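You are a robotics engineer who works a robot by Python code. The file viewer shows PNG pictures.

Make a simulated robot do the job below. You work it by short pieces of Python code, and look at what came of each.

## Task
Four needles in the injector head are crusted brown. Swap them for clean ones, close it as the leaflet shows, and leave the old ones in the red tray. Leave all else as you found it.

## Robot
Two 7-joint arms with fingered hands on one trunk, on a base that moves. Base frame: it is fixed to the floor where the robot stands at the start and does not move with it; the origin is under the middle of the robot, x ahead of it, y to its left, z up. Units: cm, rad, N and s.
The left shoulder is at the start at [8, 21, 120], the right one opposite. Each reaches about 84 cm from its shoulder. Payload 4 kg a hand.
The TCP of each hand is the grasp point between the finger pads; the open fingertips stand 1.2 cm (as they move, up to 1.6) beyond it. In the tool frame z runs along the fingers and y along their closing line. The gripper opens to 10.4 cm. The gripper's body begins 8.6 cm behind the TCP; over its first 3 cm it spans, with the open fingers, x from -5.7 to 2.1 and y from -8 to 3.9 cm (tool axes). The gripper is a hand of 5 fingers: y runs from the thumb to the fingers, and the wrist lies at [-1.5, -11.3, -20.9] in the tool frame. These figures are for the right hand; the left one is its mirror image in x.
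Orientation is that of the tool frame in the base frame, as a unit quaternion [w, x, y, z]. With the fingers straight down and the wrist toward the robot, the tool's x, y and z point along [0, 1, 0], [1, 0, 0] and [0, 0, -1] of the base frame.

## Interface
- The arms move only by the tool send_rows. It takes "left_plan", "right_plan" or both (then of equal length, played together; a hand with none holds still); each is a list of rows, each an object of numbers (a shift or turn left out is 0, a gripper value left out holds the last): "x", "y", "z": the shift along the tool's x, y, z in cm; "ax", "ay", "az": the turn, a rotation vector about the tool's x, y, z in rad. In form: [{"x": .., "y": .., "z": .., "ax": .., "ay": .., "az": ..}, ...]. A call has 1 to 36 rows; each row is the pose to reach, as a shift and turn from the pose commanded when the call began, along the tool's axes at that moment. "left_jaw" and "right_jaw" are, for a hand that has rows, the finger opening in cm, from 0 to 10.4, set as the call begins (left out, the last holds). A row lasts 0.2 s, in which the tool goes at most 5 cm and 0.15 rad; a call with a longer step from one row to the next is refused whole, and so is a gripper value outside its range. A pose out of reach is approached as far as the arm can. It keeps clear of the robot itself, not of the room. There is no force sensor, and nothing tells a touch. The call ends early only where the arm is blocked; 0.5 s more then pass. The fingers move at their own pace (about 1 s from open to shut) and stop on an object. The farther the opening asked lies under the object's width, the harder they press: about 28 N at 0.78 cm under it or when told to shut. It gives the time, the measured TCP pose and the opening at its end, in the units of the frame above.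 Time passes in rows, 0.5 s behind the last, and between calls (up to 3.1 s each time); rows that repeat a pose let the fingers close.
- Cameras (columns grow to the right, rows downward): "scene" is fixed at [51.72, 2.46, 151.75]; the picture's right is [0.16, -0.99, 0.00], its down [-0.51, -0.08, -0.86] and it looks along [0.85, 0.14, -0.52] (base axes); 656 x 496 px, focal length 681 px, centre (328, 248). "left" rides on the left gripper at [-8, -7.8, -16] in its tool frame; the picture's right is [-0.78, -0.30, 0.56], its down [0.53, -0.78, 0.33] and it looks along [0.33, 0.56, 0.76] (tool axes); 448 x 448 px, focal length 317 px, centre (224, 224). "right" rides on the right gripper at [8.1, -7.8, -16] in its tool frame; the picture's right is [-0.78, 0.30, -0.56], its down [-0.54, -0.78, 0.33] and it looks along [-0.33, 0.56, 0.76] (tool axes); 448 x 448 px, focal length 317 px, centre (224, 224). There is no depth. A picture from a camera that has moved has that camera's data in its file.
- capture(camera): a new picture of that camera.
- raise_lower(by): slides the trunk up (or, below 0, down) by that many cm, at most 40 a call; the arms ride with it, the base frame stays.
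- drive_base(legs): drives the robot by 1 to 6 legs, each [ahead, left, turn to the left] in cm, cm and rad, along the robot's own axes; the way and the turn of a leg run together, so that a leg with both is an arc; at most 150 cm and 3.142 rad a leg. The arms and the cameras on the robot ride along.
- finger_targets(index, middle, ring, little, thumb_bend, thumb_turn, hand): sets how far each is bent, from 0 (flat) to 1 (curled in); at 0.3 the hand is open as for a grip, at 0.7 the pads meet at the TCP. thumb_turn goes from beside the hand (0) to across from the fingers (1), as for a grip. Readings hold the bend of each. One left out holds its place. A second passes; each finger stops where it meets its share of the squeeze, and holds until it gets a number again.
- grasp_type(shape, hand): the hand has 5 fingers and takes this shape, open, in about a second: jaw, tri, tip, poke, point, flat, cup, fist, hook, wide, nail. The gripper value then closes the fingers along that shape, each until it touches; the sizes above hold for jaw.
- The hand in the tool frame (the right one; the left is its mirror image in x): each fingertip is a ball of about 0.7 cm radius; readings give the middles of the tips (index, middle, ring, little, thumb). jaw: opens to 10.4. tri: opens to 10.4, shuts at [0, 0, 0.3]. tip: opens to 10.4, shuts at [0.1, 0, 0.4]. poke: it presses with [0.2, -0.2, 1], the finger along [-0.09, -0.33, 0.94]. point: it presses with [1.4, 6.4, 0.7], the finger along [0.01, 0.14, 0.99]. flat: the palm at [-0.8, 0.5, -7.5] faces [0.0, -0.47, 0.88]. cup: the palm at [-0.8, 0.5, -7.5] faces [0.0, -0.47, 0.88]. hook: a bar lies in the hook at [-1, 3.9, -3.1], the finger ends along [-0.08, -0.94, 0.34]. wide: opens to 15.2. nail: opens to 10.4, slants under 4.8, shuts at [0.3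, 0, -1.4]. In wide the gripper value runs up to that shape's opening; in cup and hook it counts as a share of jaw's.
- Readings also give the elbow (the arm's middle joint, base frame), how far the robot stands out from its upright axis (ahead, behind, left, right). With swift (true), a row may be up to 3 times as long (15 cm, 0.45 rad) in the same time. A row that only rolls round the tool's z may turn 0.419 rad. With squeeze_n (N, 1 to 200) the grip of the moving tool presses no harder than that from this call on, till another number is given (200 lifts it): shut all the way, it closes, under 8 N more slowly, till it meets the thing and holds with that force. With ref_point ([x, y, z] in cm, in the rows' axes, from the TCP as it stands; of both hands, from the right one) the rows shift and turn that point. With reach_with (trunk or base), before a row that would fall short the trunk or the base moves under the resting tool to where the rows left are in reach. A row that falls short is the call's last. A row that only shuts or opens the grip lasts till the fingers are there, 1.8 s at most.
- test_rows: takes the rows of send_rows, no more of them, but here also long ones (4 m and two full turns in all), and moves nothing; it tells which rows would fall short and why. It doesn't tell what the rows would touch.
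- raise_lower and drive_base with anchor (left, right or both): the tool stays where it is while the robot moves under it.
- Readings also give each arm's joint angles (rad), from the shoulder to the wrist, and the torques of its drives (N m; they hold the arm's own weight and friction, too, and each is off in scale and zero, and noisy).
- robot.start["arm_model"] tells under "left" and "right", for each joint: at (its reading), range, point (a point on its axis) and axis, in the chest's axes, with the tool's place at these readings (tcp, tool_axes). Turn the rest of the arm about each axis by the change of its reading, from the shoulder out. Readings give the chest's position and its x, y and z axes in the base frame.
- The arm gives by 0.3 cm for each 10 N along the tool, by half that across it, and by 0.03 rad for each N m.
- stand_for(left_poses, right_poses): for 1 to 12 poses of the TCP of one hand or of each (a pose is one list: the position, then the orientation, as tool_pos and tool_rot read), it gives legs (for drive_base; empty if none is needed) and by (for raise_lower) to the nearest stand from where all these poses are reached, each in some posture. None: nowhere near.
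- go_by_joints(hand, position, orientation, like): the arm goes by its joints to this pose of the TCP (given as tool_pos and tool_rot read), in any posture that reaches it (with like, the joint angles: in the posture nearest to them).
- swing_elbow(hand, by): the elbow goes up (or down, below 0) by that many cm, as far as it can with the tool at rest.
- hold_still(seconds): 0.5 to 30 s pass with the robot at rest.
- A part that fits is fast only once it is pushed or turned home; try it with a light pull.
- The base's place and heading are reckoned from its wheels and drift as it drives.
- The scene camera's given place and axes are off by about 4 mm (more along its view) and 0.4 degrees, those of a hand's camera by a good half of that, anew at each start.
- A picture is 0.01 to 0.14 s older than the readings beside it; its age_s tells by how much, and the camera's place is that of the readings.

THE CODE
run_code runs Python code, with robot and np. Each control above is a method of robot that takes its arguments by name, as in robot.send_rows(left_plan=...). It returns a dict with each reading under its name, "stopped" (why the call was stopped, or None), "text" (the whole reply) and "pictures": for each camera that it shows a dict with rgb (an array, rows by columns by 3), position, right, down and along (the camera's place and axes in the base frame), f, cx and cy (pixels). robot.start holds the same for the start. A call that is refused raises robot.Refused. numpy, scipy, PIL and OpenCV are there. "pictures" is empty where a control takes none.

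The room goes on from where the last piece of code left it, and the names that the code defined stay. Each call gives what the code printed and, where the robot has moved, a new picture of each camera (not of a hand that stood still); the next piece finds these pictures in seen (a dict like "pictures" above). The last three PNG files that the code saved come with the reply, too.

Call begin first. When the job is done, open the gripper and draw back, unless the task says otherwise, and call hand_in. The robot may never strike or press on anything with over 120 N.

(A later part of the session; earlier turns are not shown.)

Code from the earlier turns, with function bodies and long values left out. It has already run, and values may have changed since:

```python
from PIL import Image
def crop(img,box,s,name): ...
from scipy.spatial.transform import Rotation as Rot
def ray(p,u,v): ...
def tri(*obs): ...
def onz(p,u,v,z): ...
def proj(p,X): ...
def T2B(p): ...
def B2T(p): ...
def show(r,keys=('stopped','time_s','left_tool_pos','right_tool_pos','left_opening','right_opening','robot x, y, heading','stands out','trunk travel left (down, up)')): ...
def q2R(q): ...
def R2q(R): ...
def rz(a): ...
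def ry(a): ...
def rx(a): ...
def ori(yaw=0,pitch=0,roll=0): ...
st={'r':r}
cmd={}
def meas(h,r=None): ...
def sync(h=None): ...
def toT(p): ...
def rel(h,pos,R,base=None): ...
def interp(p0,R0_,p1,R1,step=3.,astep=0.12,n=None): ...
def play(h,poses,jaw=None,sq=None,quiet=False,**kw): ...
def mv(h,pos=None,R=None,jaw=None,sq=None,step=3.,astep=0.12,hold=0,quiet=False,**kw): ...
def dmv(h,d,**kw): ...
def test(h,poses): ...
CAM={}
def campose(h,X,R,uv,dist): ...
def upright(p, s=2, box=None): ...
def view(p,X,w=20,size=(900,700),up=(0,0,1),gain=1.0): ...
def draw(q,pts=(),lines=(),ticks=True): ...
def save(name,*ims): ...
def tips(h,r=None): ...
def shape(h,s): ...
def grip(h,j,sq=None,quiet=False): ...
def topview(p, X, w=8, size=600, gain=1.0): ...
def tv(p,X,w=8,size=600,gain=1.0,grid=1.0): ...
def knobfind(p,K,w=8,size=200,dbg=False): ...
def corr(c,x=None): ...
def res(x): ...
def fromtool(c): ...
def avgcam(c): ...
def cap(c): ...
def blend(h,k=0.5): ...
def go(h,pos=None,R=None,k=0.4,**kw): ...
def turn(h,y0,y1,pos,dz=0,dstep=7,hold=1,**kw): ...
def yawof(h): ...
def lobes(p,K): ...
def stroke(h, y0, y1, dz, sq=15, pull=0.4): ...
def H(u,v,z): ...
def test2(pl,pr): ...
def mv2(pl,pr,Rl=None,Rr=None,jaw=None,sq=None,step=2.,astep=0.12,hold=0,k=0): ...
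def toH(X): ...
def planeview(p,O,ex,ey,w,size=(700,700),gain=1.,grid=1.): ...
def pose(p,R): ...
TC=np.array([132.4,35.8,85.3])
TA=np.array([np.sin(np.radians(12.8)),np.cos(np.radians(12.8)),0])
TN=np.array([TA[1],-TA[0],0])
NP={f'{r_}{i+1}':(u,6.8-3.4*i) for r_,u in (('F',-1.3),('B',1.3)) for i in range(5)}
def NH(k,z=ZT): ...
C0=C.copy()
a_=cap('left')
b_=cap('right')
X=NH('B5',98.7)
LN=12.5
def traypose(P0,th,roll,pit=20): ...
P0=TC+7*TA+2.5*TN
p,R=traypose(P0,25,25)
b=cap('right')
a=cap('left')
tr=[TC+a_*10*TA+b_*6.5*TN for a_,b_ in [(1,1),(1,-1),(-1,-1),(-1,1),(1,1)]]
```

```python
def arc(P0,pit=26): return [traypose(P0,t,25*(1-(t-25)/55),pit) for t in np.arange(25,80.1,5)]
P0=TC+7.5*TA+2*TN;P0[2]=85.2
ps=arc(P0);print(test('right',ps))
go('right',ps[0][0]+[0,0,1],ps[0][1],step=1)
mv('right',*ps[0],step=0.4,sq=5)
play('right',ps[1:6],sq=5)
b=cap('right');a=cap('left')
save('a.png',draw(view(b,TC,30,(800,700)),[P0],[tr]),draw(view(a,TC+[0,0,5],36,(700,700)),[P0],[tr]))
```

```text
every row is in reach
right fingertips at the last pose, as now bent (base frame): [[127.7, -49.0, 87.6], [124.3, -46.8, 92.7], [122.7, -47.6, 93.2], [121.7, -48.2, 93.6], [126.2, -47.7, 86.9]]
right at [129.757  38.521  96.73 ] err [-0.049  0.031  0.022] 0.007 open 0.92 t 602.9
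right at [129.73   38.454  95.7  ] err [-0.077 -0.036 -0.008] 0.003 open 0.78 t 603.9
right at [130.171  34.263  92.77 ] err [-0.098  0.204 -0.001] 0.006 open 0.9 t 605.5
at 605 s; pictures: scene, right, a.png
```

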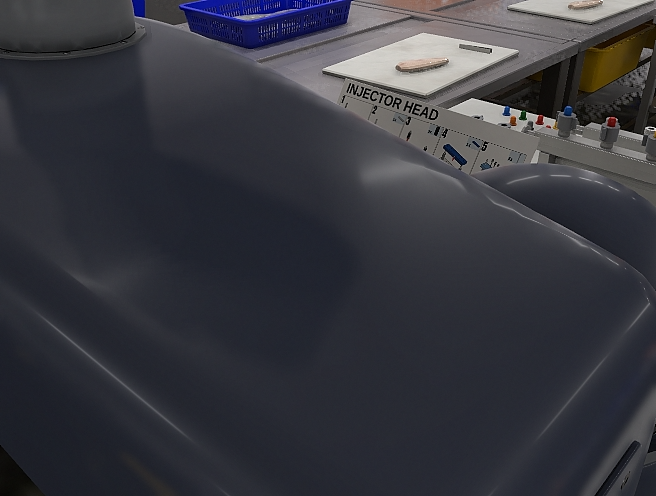

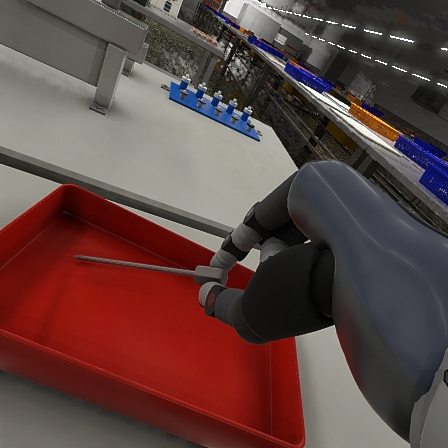

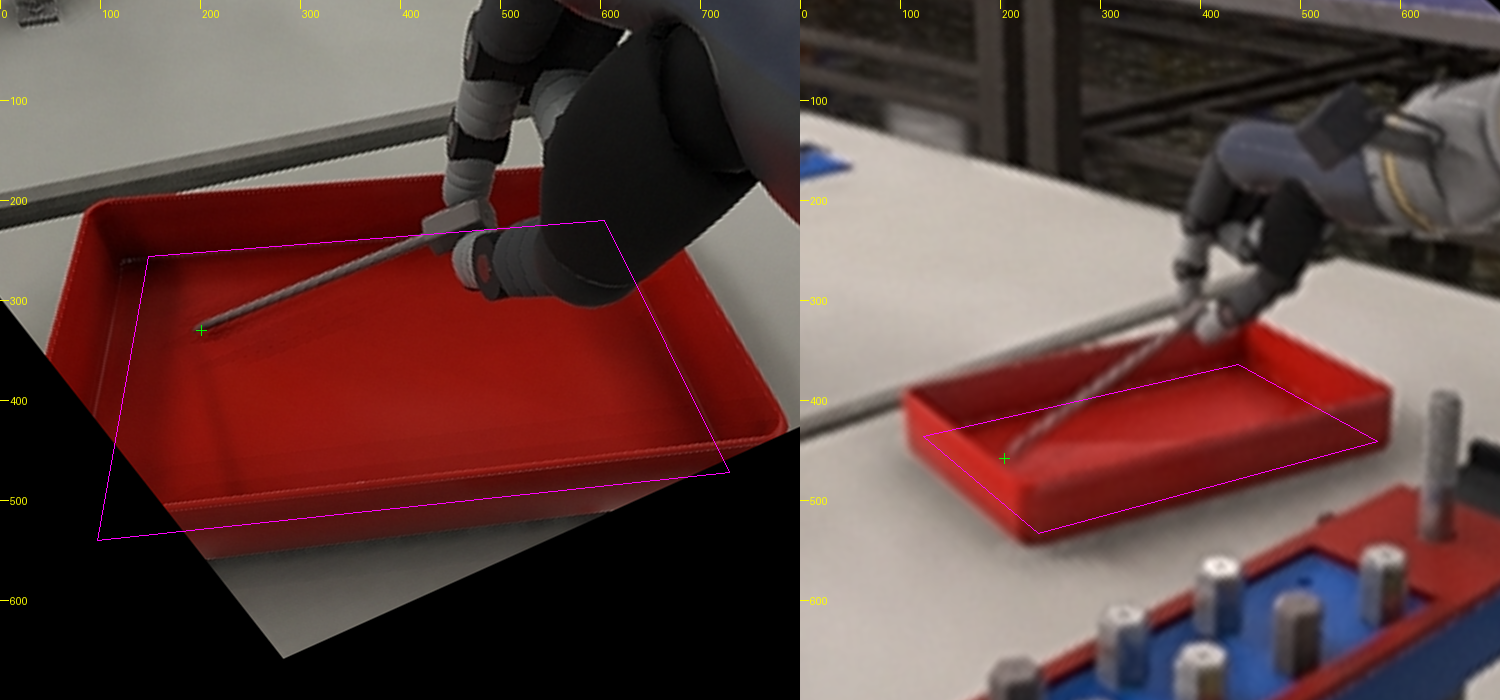

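```python
play('right',ps[6:]+[ps[-1]],sq=5)
b0=cap('right')
grip('right',2.2)
dmv('right',[-1,0,9],step=1.5);blend('right')
b=cap('right')
save('a.png',draw(view(b0,TC,30,(800,700)),[P0],[tr]),draw(view(b,TC,30,(800,700)),[P0],[tr]))
```

```text
right at [132.348  31.003  87.51 ] err [ 0.162  0.087 -0.   ] 0.007 open 0.9 t 607.3
right at [132.326  30.964  87.51 ] err [ 0.14   0.048 -0.   ] 0.005 open 2.15 t 608.9
right at [131.25   31.058  96.52 ] err [0.064 0.142 0.01 ] 0.005 open 2.15 t 610.9
at 611 s; pictures: scene, right, a.png
```

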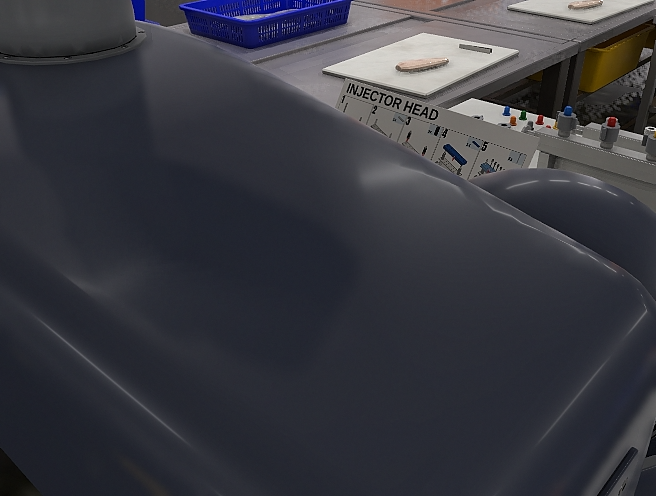

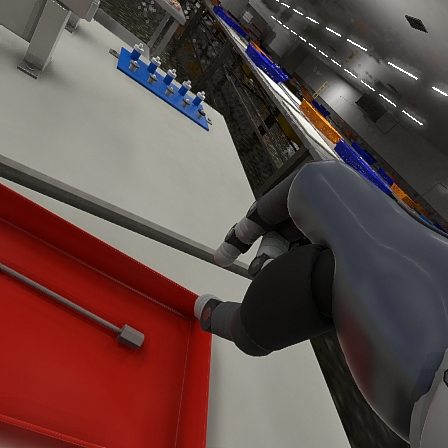

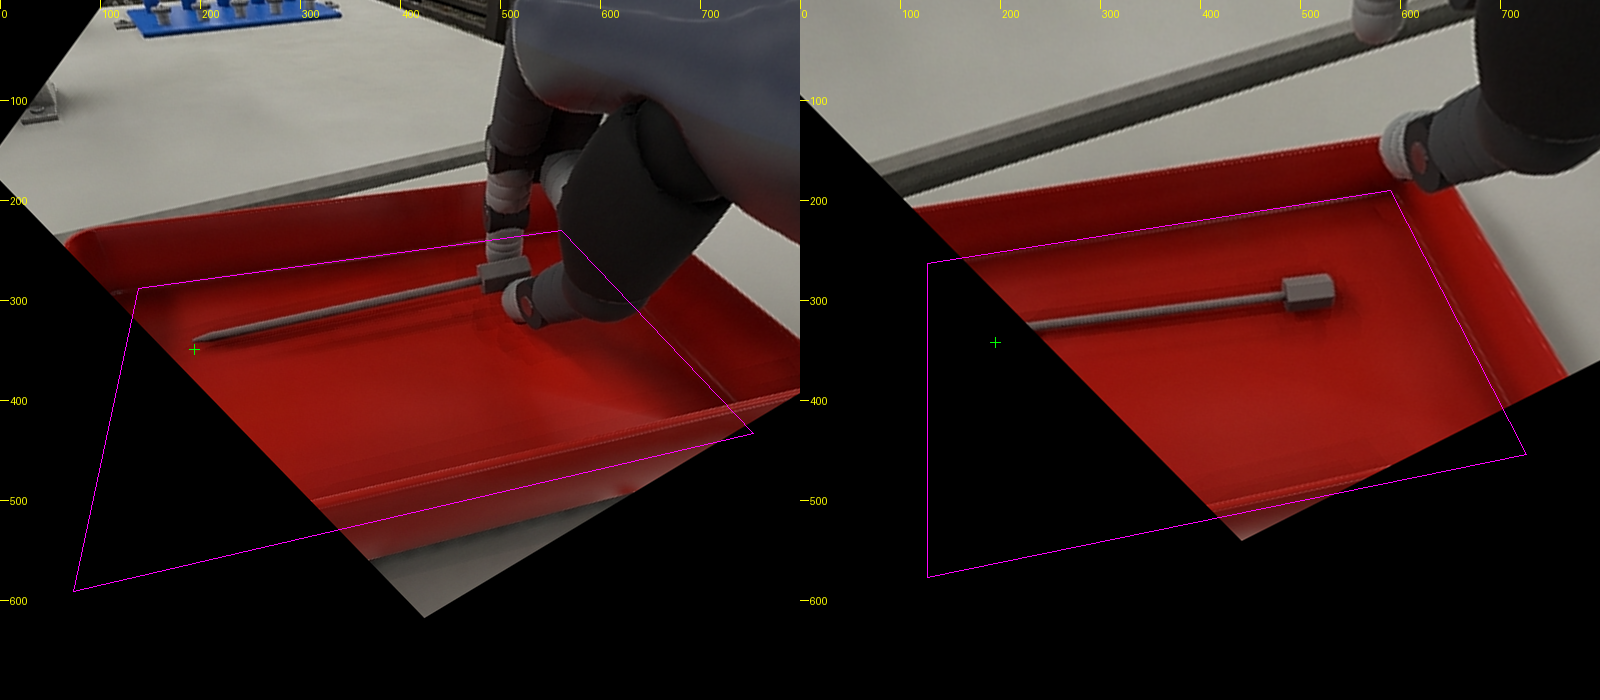

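```python
C=C0+np.array([-0.03,0.12,0])
def takeold(k,via=True):
    if via: go('right',[112,42,110],ori(15,10),step=3,quiet=True)
    go('right',NH(k,108),ori(48),jaw=2.0,hold=1,quiet=True)
    go('right',NH(k,102.2),ori(48),step=1.5,hold=1,quiet=True)
    go('right',NH(k,102.2),ori(48),k=0.3)
    b0=cap('right')
    go('right',NH(k,100.4),ori(48),step=0.6,hold=1,k=0)
    e=meas('right')[0][2]-100.4
    b=cap('right')
    X=NH(k)
    if e<0.3:
        grip('right',0,sq=10);print(tips('right')[[0,4]])
        dmv('right',[0,0,1.5],step=0.3,hold=1)
    a_=cap('left');b_=cap('right')
    save('a.png',draw(view(b,X,9,(500,500),gain=1.3),[X]),draw(view(b_,X,9,(500,500),gain=1.3),[X]),draw(view(a_,X,9,(500,500),gain=1.2),[X]))
def totray(off,ta=7.5):
    dmv('right',[0,0,11],step=0.8,quiet=True);dmv('right',[0,0,5.5],step=1.5,quiet=True)
    b1=cap('right')
    P0=TC+ta*TA+off*TN;P0[2]=85.25;ps=arc(P0)
    go('right',[108,45,117],ori(10,10),step=2.5,astep=0.08,quiet=True)
    go('right',ps[0][0]+[0,0,8],ps[0][1],step=2,astep=0.08,quiet=True)
    go('right',ps[0][0]+[0,0,1.5],ps[0][1],step=1.5,hold=1)
    b2=cap('right')
    if st['r']['right_opening']<0.5: print('lost');return
    mv('right',*ps[0],step=0.4,sq=5,quiet=True)
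    play('right',ps[1:]+[ps[-1]],sq=5)
    b0=cap('right')
    grip('right',2.0,quiet=True)
    mv('right',cmd['right'][0]+[0,0,6],step=1.5,quiet=True)
    go('right',[124,36,100],ori(0,20),quiet=True)
    b=cap('right')
    save('b.png',Image.fromarray(b1['rgb']),draw(view(b0,TC,30,(600,448))),draw(view(b,TC,30,(600,448)),[P0],[tr]))
takeold('F4')
```

```text
right at [ 98.209  63.757 102.19 ] err [-0.01 -0.   -0.01] 0.004 open 2.0 t 618.2
right at [ 98.215  63.748 100.45 ] err [-0.005 -0.009  0.05 ] 0.004 open 2.0 t 619.2
right at [ 98.25   63.785 100.47 ] err [0.031 0.028 0.07 ] 0.004 open 0.79 t 620.3
[[ 0.07  0.95  0.45]
 [-0.02 -1.28  0.28]]
right at [ 98.132  63.692 101.95 ] err [-0.088 -0.065  0.05 ] 0.006 open 0.58 t 621.9
at 622 s; pictures: scene, right, a.png
```

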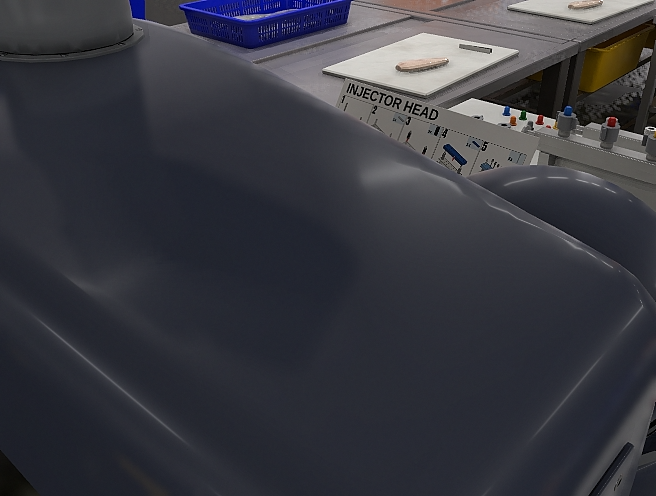

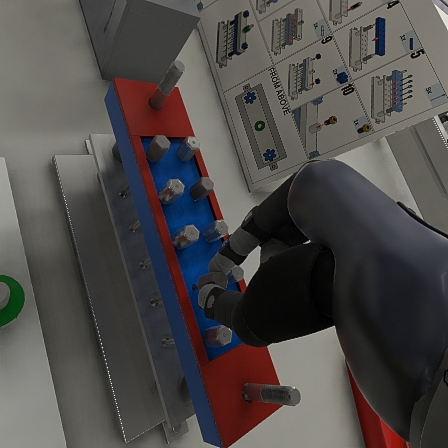

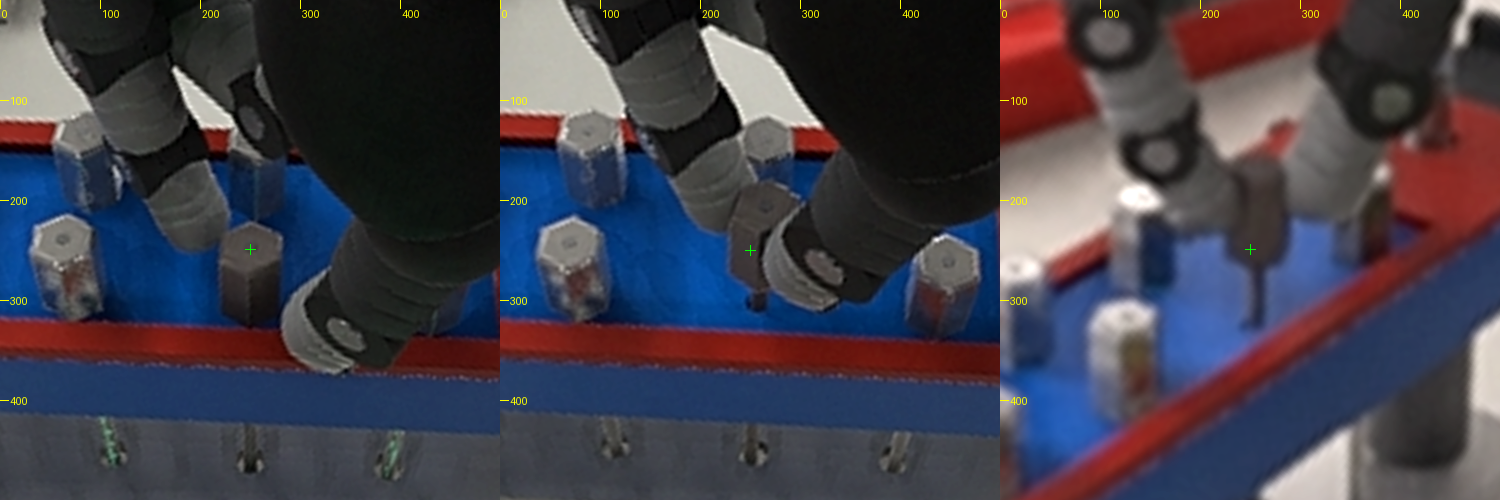

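```python
totray(0.5)
```

```text
right at [128.508  38.691  97.21 ] err [ 0.164 -0.131 -0.048] 0.003 open 0.57 t 633.8
right at [130.821  31.299  87.56 ] err [ 0.098  0.051 -0.   ] 0.005 open 0.7 t 638.2
at 643 s; pictures: scene, right, b.png
```

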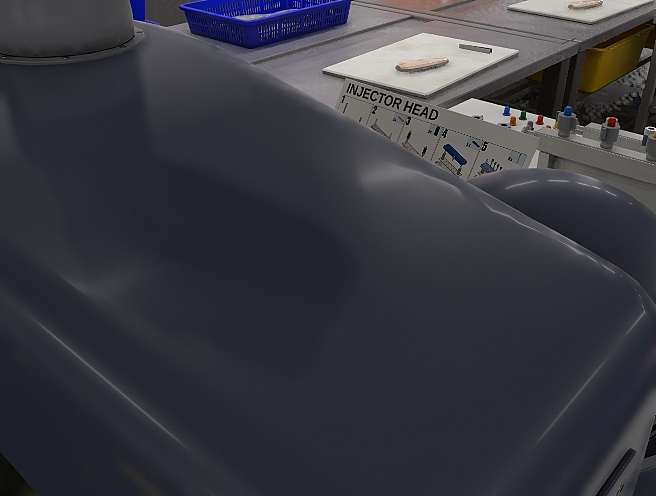

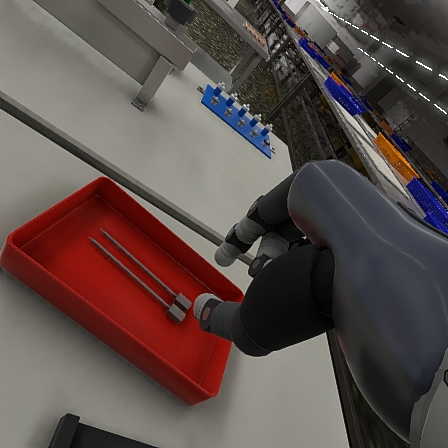

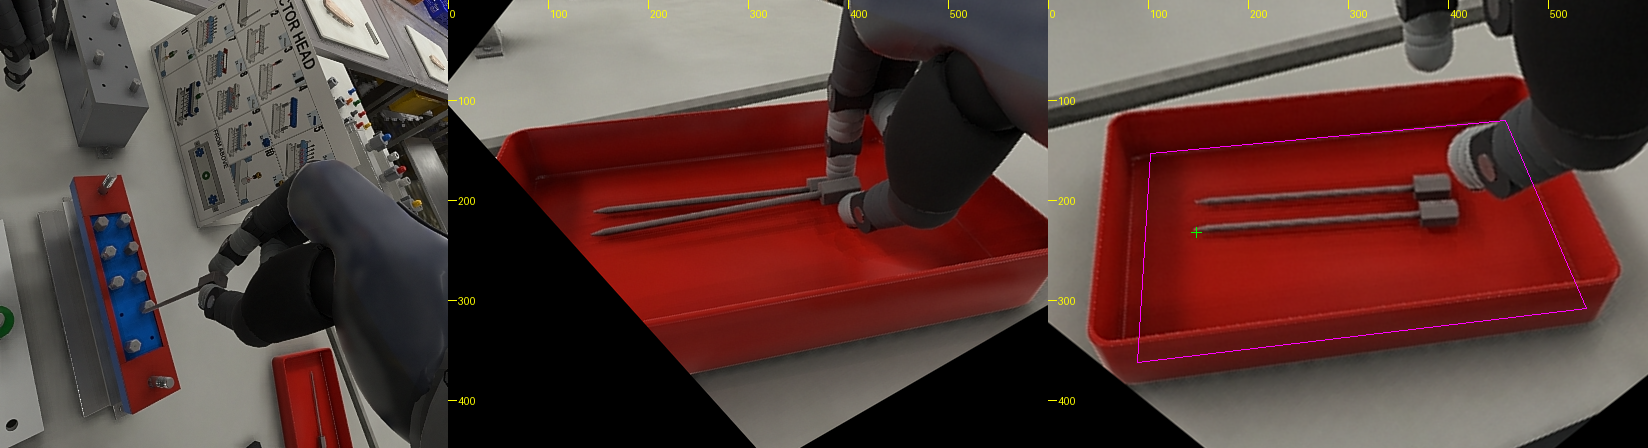

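```python
go('left',[88,92,108],ori(-50,20),quiet=True)
takeold('B2')
```

```text
right at [100.73   70.744 102.28 ] err [0.066 0.13  0.08 ] 0.002 open 2.27 t 650.5
right at [100.68   70.675 100.49 ] err [0.016 0.061 0.09 ] 0.007 open 2.27 t 652.0
right at [100.666  70.678 100.46 ] err [0.002 0.063 0.06 ] 0.007 open 0.84 t 653.3
[[ 0.14  1.    0.41]
 [-0.04 -1.05  0.29]]
right at [100.645  70.639 101.79 ] err [-0.02   0.024 -0.11 ] 0.005 open 0.63 t 654.9
at 655 s; pictures: scene, right, left, a.png
```

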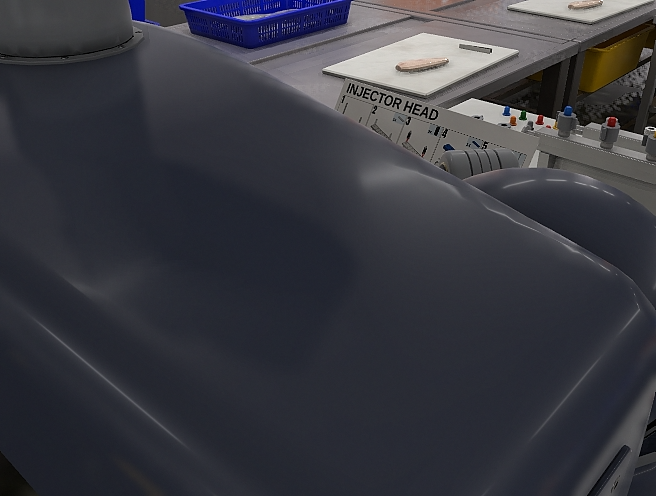

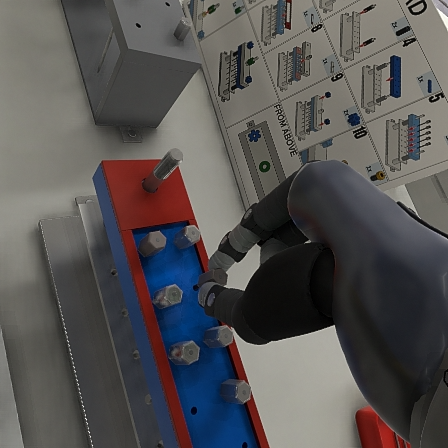

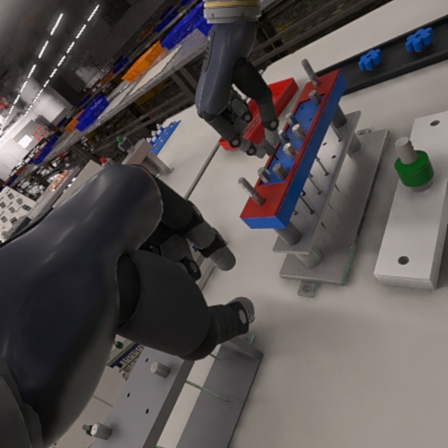

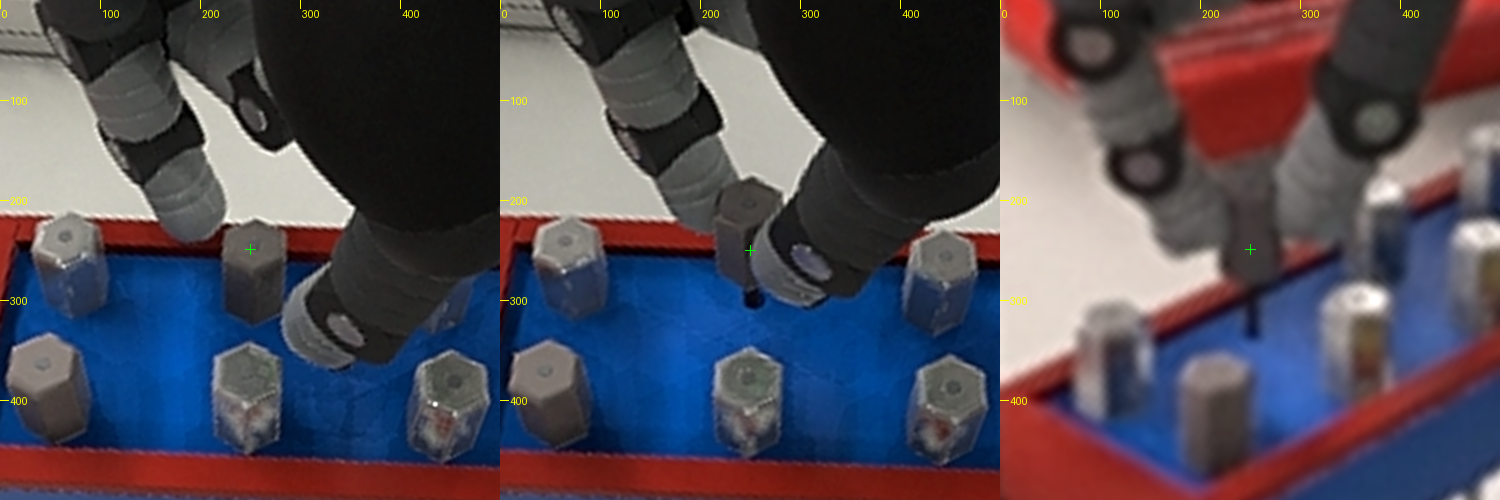

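```python
totray(-0.8,9.2)
takeold('F1')
```

```text
right at [127.552  40.893  97.24 ] err [ 0.099  0.125 -0.018] 0.004 open 0.67 t 667.0
right at [129.78   33.287  87.56 ] err [-0.052  0.093 -0.   ] 0.009 open 0.53 t 671.7
right at [ 97.853  74.111 102.08 ] err [-0.135  0.157 -0.12 ] 0.006 open 2.1 t 683.0
right at [ 98.021  74.237 100.41 ] err [0.034 0.282 0.01 ] 0.006 open 2.1 t 683.9
right at [ 98.007  74.239 100.45 ] err [0.02  0.285 0.05 ] 0.006 open 0.71 t 684.8
[[ 0.11  1.14  0.38]
 [-0.01 -1.3   0.32]]
right at [ 98.131  73.985 101.9  ] err [0.143 0.031 0.   ] 0.007 open 0.73 t 686.5
at 687 s; pictures: scene, right, b.png, a.png
```

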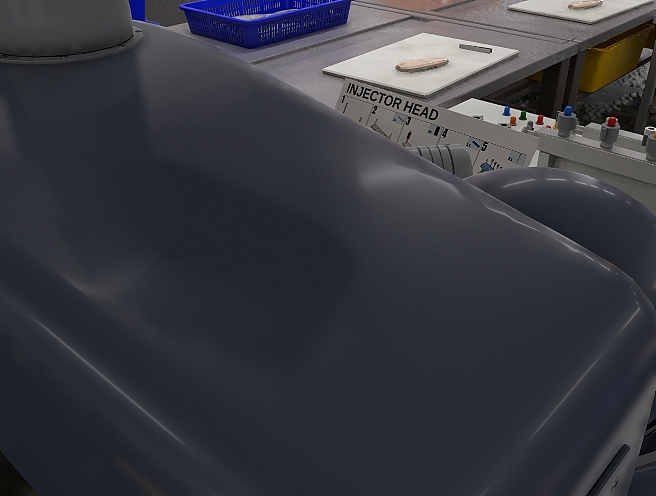

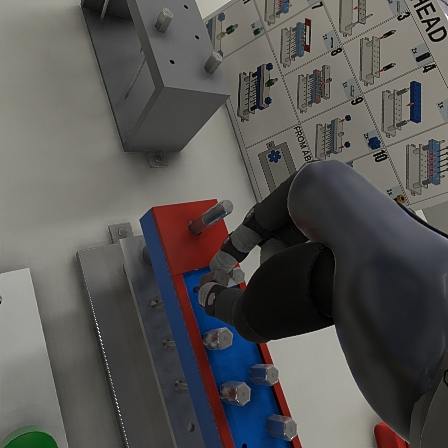

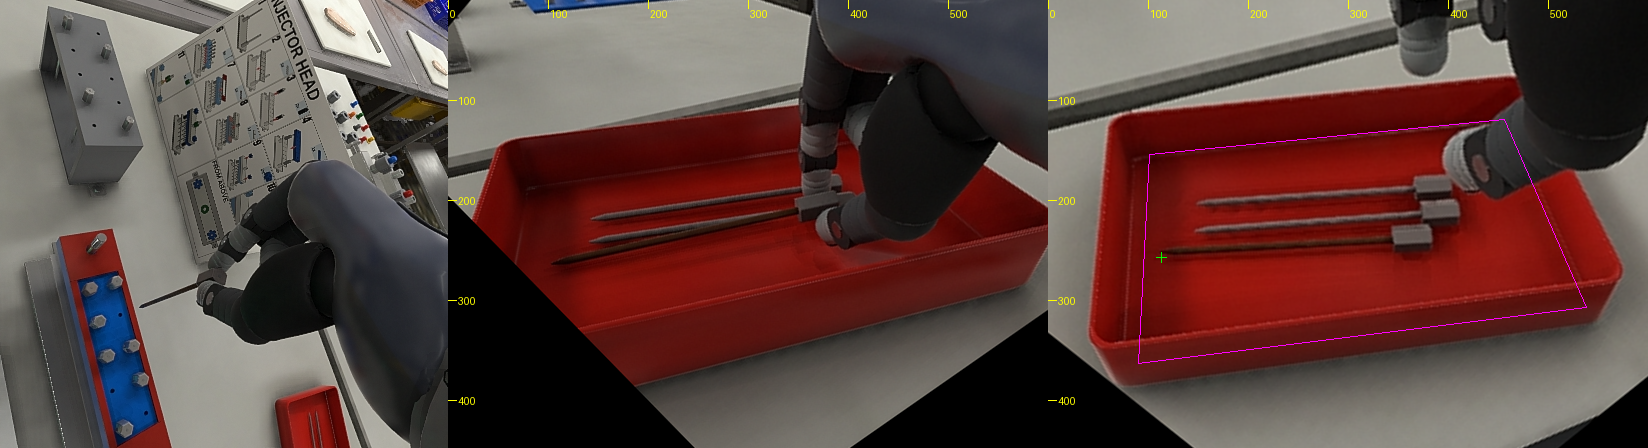

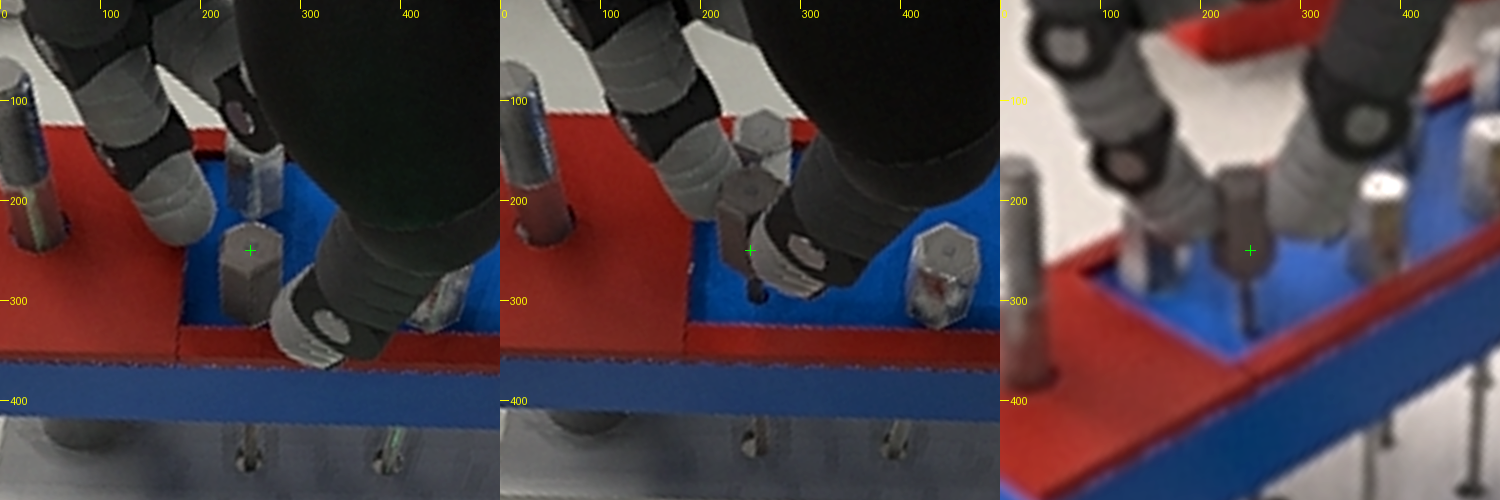

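```python
arc0=arc
def arc(P0,pit=33): return arc0(P0,pit)[:-1]
P0=TC+9*TA+3.8*TN;P0[2]=85.25
t=test('right',[(cmd['right'][0]+[0,0,16],cmd['right'][1]),(np.array([108,45,117.]),ori(10,10))]+arc(P0));print(t)
if 'every row is in reach' in t: totray(3.8,9)
```

```text
every row is in reach
right fingertips at the last pose, as now bent (base frame): [[129.5, -48.5, 88.4], [125.6, -46.1, 93.0], [124.1, -46.8, 93.3], [123.0, -47.4, 93.6], [128.2, -47.2, 87.3]]
right at [130.703  39.908  96.59 ] err [0.02  0.079 0.035] 0.007 open 0.73 t 699.6
right at [133.367  32.657  88.3  ] err [-0.123  0.273  0.001] 0.005 open 0.8 t 703.7
at 708 s; pictures: scene, right, b.png
```

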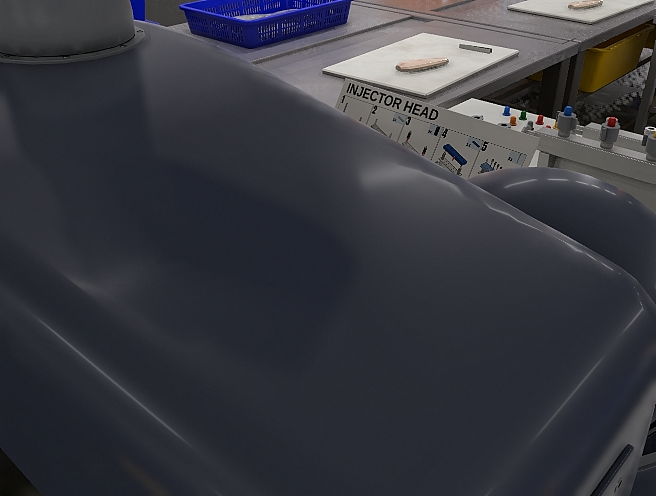

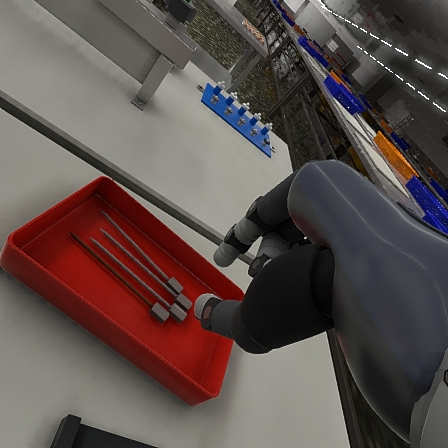

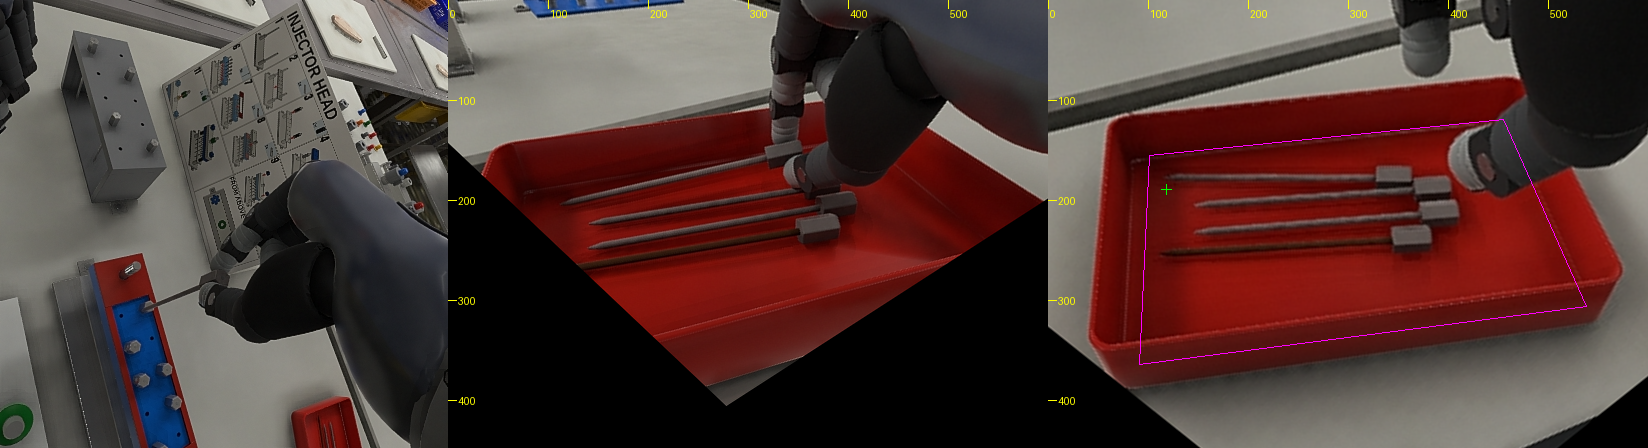

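```python
go('right',[98,36,112],ori(20,10),quiet=True)
r=robot.raise_lower(by=10);st['r']=r
r=robot.drive_base(legs=[[-5,12,0]]);st['r']=r;show(r);sync();print(cmd['left'][0],cmd['right'][0],B2T([*r['robot x, y, heading'][:2],0]))
R=ori(25,45);p=campose('right',H(0,0,94),R,(130,190),30);print(p,p+R@CAM['right'][0],p+R@np.array([-1.5,-11.3,-20.9]));print(test('right',[(p,R)]))
```

```text
{'stopped': None, 'time_s': 714.9, 'left_tool_pos': [126.73, 40.06, 117.82], 'right_tool_pos': [103.84, -11.87, 122.1], 'left_opening': 1.91, 'right_opening': 1.92, 'robot x, y, heading': [78.83, 33.09, -0.571], 'stands out': [49.3, 27.0, 52.3, 36.0], 'trunk travel left (down, up)': [-77.4, 6.6]}
[ 82.601 104.126 117.82 ] [ 92.697  48.28  122.1  ] [46.807 71.542  0.   ]
[91.055 55.915 95.151] [ 72.423  56.092 100.851] [ 71.054  44.933 101.939]
every row is in reach
right fingertips at the last pose, as now bent (base frame): [[108.3, -4.8, 96.1], [103.2, -4.8, 98.2], [102.1, -6.4, 98.5], [101.4, -7.5, 99.0], [105.8, -4.4, 93.7]]
at 715 s; pictures: scene, right, left
```

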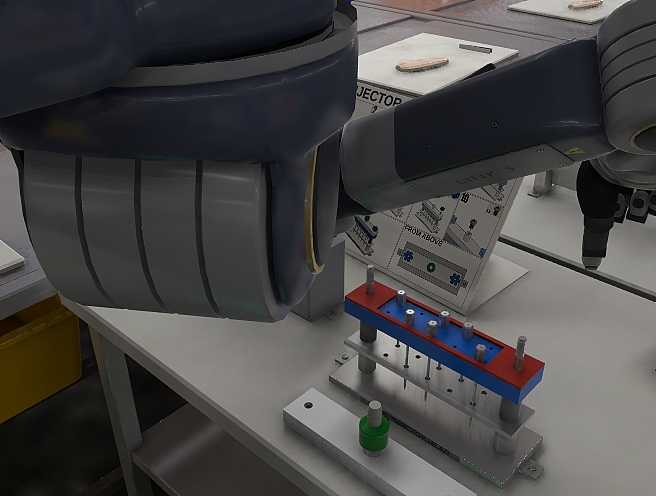

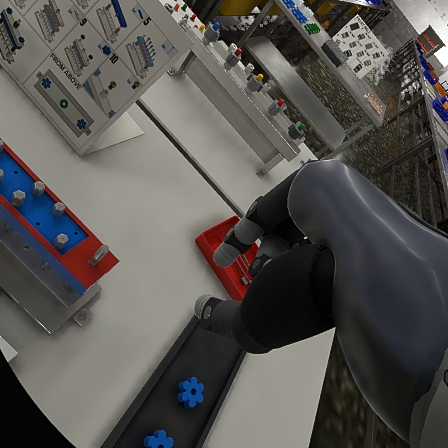

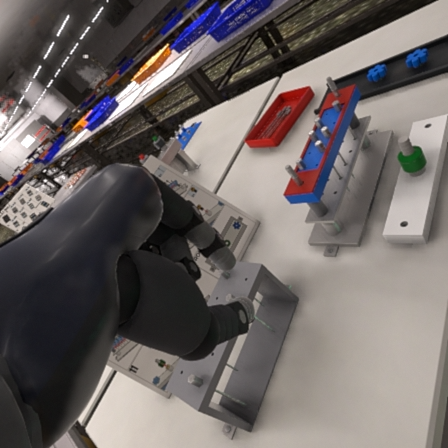

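```python
print(B2T(st['r']['right_elbow']),st['r']['right_joint angles'])
go('right',p+[-2,-3,12],R,step=2.5,astep=0.09);print(B2T(st['r']['right_elbow']),st['r']['right_joint angles'])
go('right',p+[-1,-1,0.5],R,step=2,hold=1);print(B2T(st['r']['right_elbow']),st['r']['right_joint angles'])
b=cap('right')
pts=[NH(k) for k in NP]+[H(0,11,103.35),H(0,-11,103.35)]
save('a.png',draw(view(b,H(0,0,95),24,(1300,900),gain=1.7),pts))
```

```text
[ 76.112  67.513 125.93 ] [-0.588, 1.115, 1.25, 2.133, -0.389, -2.014, -1.288]
right at [ 89.193  53.022 107.2  ] err [0.137 0.107 0.049] 0.005 open 1.92 t 717.5
[ 66.041  71.149 120.4  ] [-1.016, 0.813, 2.445, 1.943, 0.843, -1.817, -1.89]
right at [90.044 54.924 95.46 ] err [-0.011  0.009 -0.191] 0.004 open 1.92 t 719.1
[ 64.684  69.05  118.15 ] [-1.018, 0.698, 2.536, 1.518, 0.878, -1.656, -2.196]
at 719 s; pictures: scene, right, a.png
```

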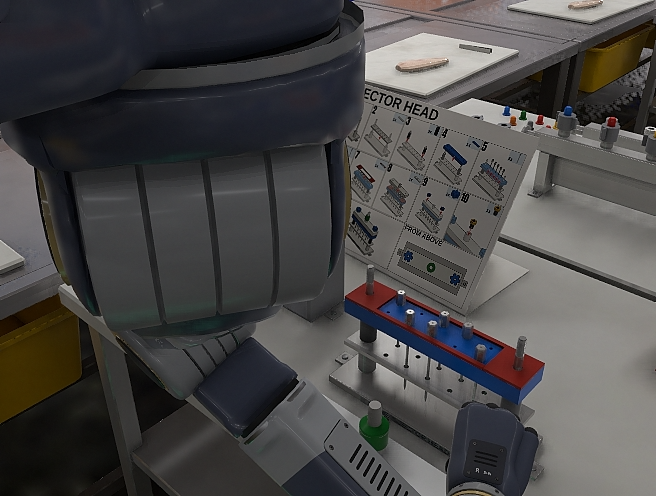

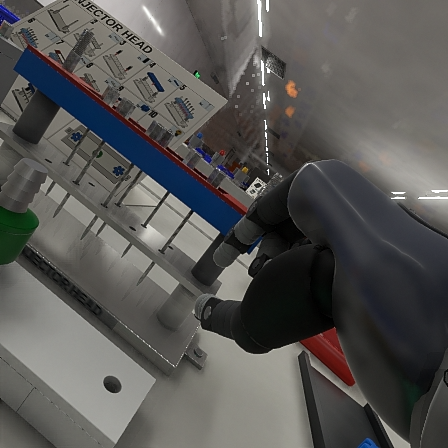

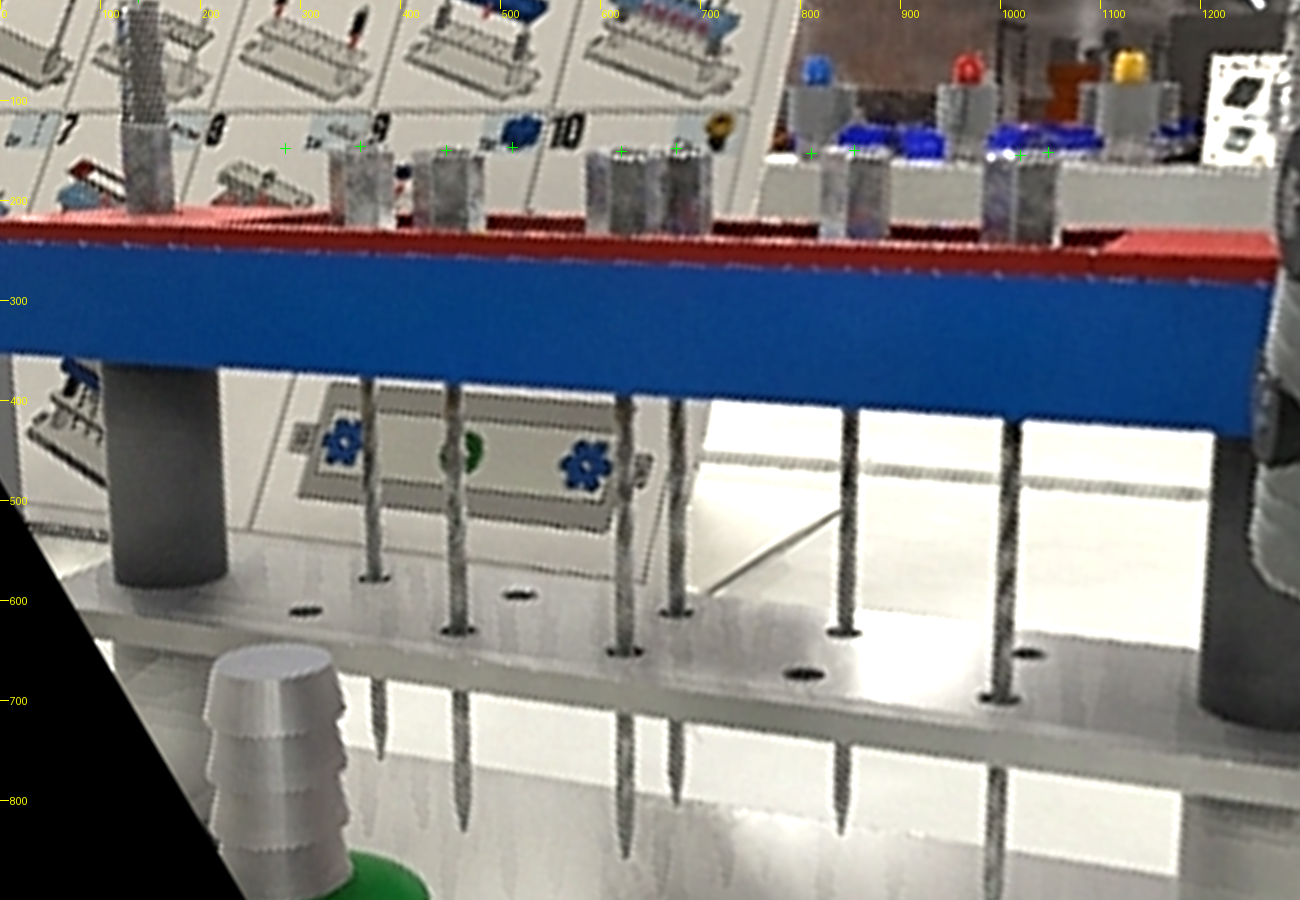

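```python
low1=b
go('right',[88,46,112],R,step=2.5,quiet=True)
OBS=(np.array([90,44,110.]),ori(50,20))
pp=pose(*OBS)
try:
    r=robot.go_by_joints(hand='right',position=pp[:3],orientation=pp[3:],like=[0.5,0.6,0,1.8,0.7,-1.5,-0.8]);st['r']=r;sync('right');print(r['stopped'],cmd['right'][0],B2T(r['right_elbow']),r['right_joint angles'])
except robot.Refused as e: print('refused',e)
go('left',[102,106,108],ori(-30),hold=1);r1=cap('left')
go('left',[100,112,108],ori(-75),hold=1);r2=cap('left')
RC=np.array([106,103,98.])
q1=view(r1,RC,22,(800,700),gain=1.2);q2=view(r2,RC,22,(800,700),gain=1.2)
save('a.png',draw(q1),draw(q2))
```

```text
None [ 89.918  43.979 110.04 ] [ 60.396  46.364 110.51 ] [0.784, 0.279, -0.037, 1.765, 1.065, -1.834, -1.18]
left at [102.161 105.969 108.27 ] err [ 0.161 -0.031  0.27 ] 0.002 open 1.91 t 728.1
left at [ 99.904 111.866 107.96 ] err [-0.096 -0.134 -0.04 ] 0.005 open 1.91 t 729.9
at 730 s; pictures: scene, right, left, a.png
```

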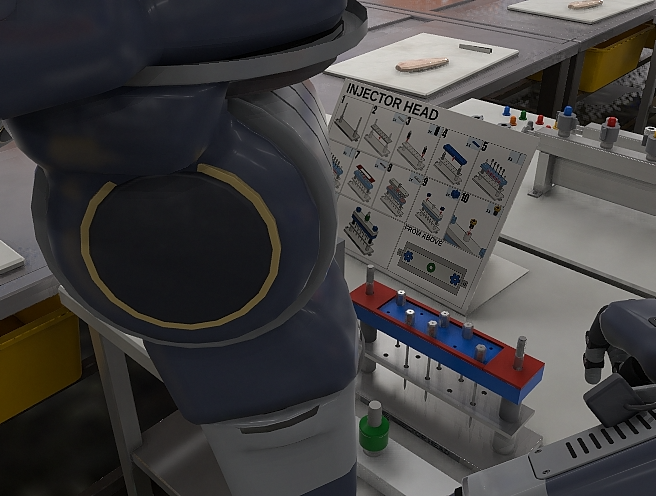

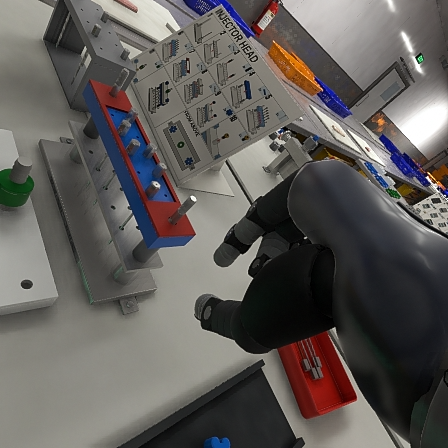

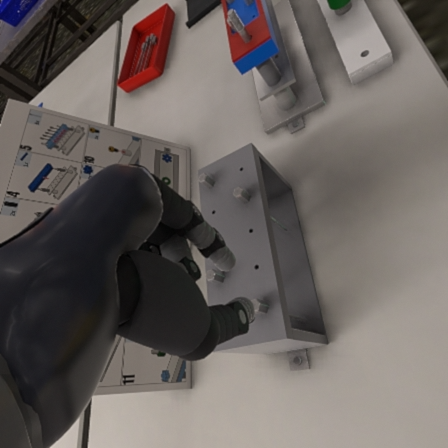

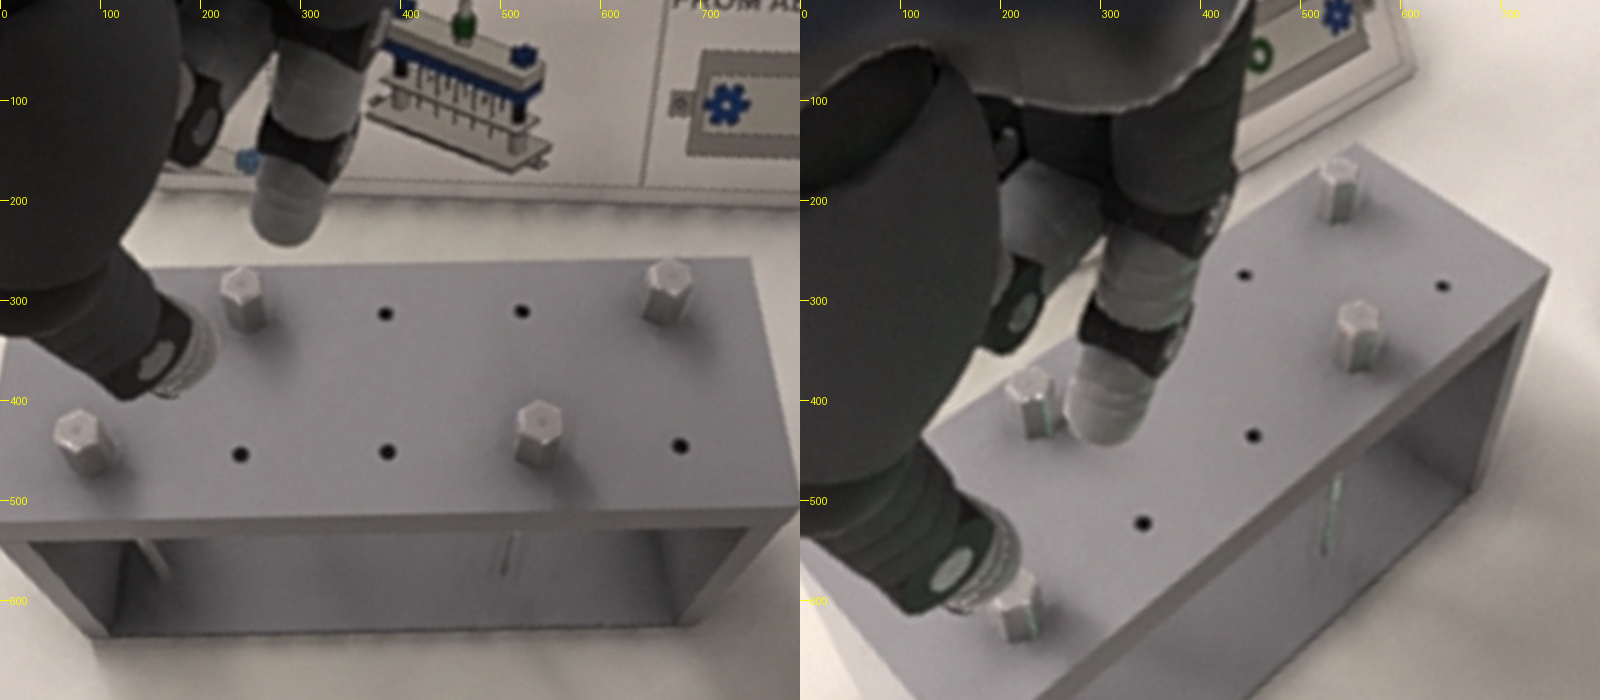

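```python
G={'hF2':((240,454),(343,523)),'hF3':((388,452),(453,436)),'hF5':((681,446),(643,286)),'hB4':((522,311),(444,275)),
'B5':((671,274),(538,171)),'F4':((541,417),(557,314)),'B2':((241,283),(228,383)),'F1':((77,427),(214,593))}
RK={}
for k,(l,r_) in G.items():
    x,e=tri((q1,*l),(q2,*r_));print(k,x,e);RK[k]=x
zr=np.mean([RK[k][2] for k in RK if k[0]=='h']);print(zr)
for k in G: print(k,onz(q1,*G[k][0],zr if k[0]=='h' else zr+1.8),onz(q2,*G[k][1],zr if k[0]=='h' else zr+1.8))
```

```text
hF2 [103.371 107.346  96.906] [0.01, 0.01]
hF3 [103.482 103.323  96.832] [0.02, 0.02]
hF5 [103.63   95.321  96.901] [0.0, 0.0]
hB4 [107.941  99.439  96.911] [0.01, 0.01]
B5 [108.09   95.43   98.602] [0.02, 0.02]
F4 [103.621  99.348  98.714] [0.0, 0.0]
B2 [107.821 107.435  98.586] [0.02, 0.02]
F1 [103.308 111.364  98.464] [0.1, 0.1]
96.88755070649724
hF2 [103.368 107.347  96.888] [103.393 107.338  96.888]
hF3 [103.437 103.32   96.888] [103.476 103.349  96.888]
hF5 [103.636  95.317  96.888] [103.636  95.31   96.888]
hB4 [107.943  99.436  96.888] [107.97   99.42   96.888]
B5 [108.062  95.453  98.688] [108.001  95.513  98.688]
F4 [103.633  99.344  98.688] [103.635  99.329  98.688]
B2 [107.734 107.414  98.688] [107.771 107.473  98.688]
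F1 [103.318 111.313  98.688] [103.076 111.421  98.688]
at 730 s; pictures: none, as the robot has not moved
```

```python
RN={'B5':np.array([108.05,95.43,98.65]),'F4':np.array([103.58,99.33,98.65]),'B2':np.array([107.78,107.43,98.65]),'F1':np.array([103.29,111.33,98.65])}
RG=ori(-28.7)
def takenew(k):
    X=RN[k]
    go('left',X+[0,0,8],RG,jaw=2.2,hold=1,quiet=True)
    go('left',X+[0,0,2],RG,step=1.5,hold=1,quiet=True)
    go('left',X+[0,0,2],RG,k=0.3)
    go('left',X+[0,0,-0.03],RG,step=0.6,hold=1,k=0.2)
    a=cap('left');print('head in tool',a['L'][1].T@(X-a['L'][0]))
    return a
def closenew(k):
    X=RN[k]
    grip('left',0,sq=10);print(tips('left')[[0,4]])
    a=cap('left')
    dmv('left',[0,0,1.5],step=0.3,hold=1)
    a_=cap('left')
    return a,a_
a0=takenew('B5');X=RN['B5']
save('a.png',draw(view(a0,X,7,(600,600),gain=1.2),[X,a0['L'][0]]));print(tips('left')[[0,4]])
```

```text
left at [108.023  95.52  100.63 ] err [-0.027  0.09  -0.02 ] 0.004 open 2.22 t 733.8
left at [108.029  95.331  98.59 ] err [-0.021 -0.099 -0.03 ] 0.005 open 2.22 t 735.0
head in tool [ 0.097 -0.03  -0.06 ]
[[ 0.01  1.8   0.43]
 [-0.02 -1.88  0.28]]
at 735 s; pictures: scene, left, a.png
```

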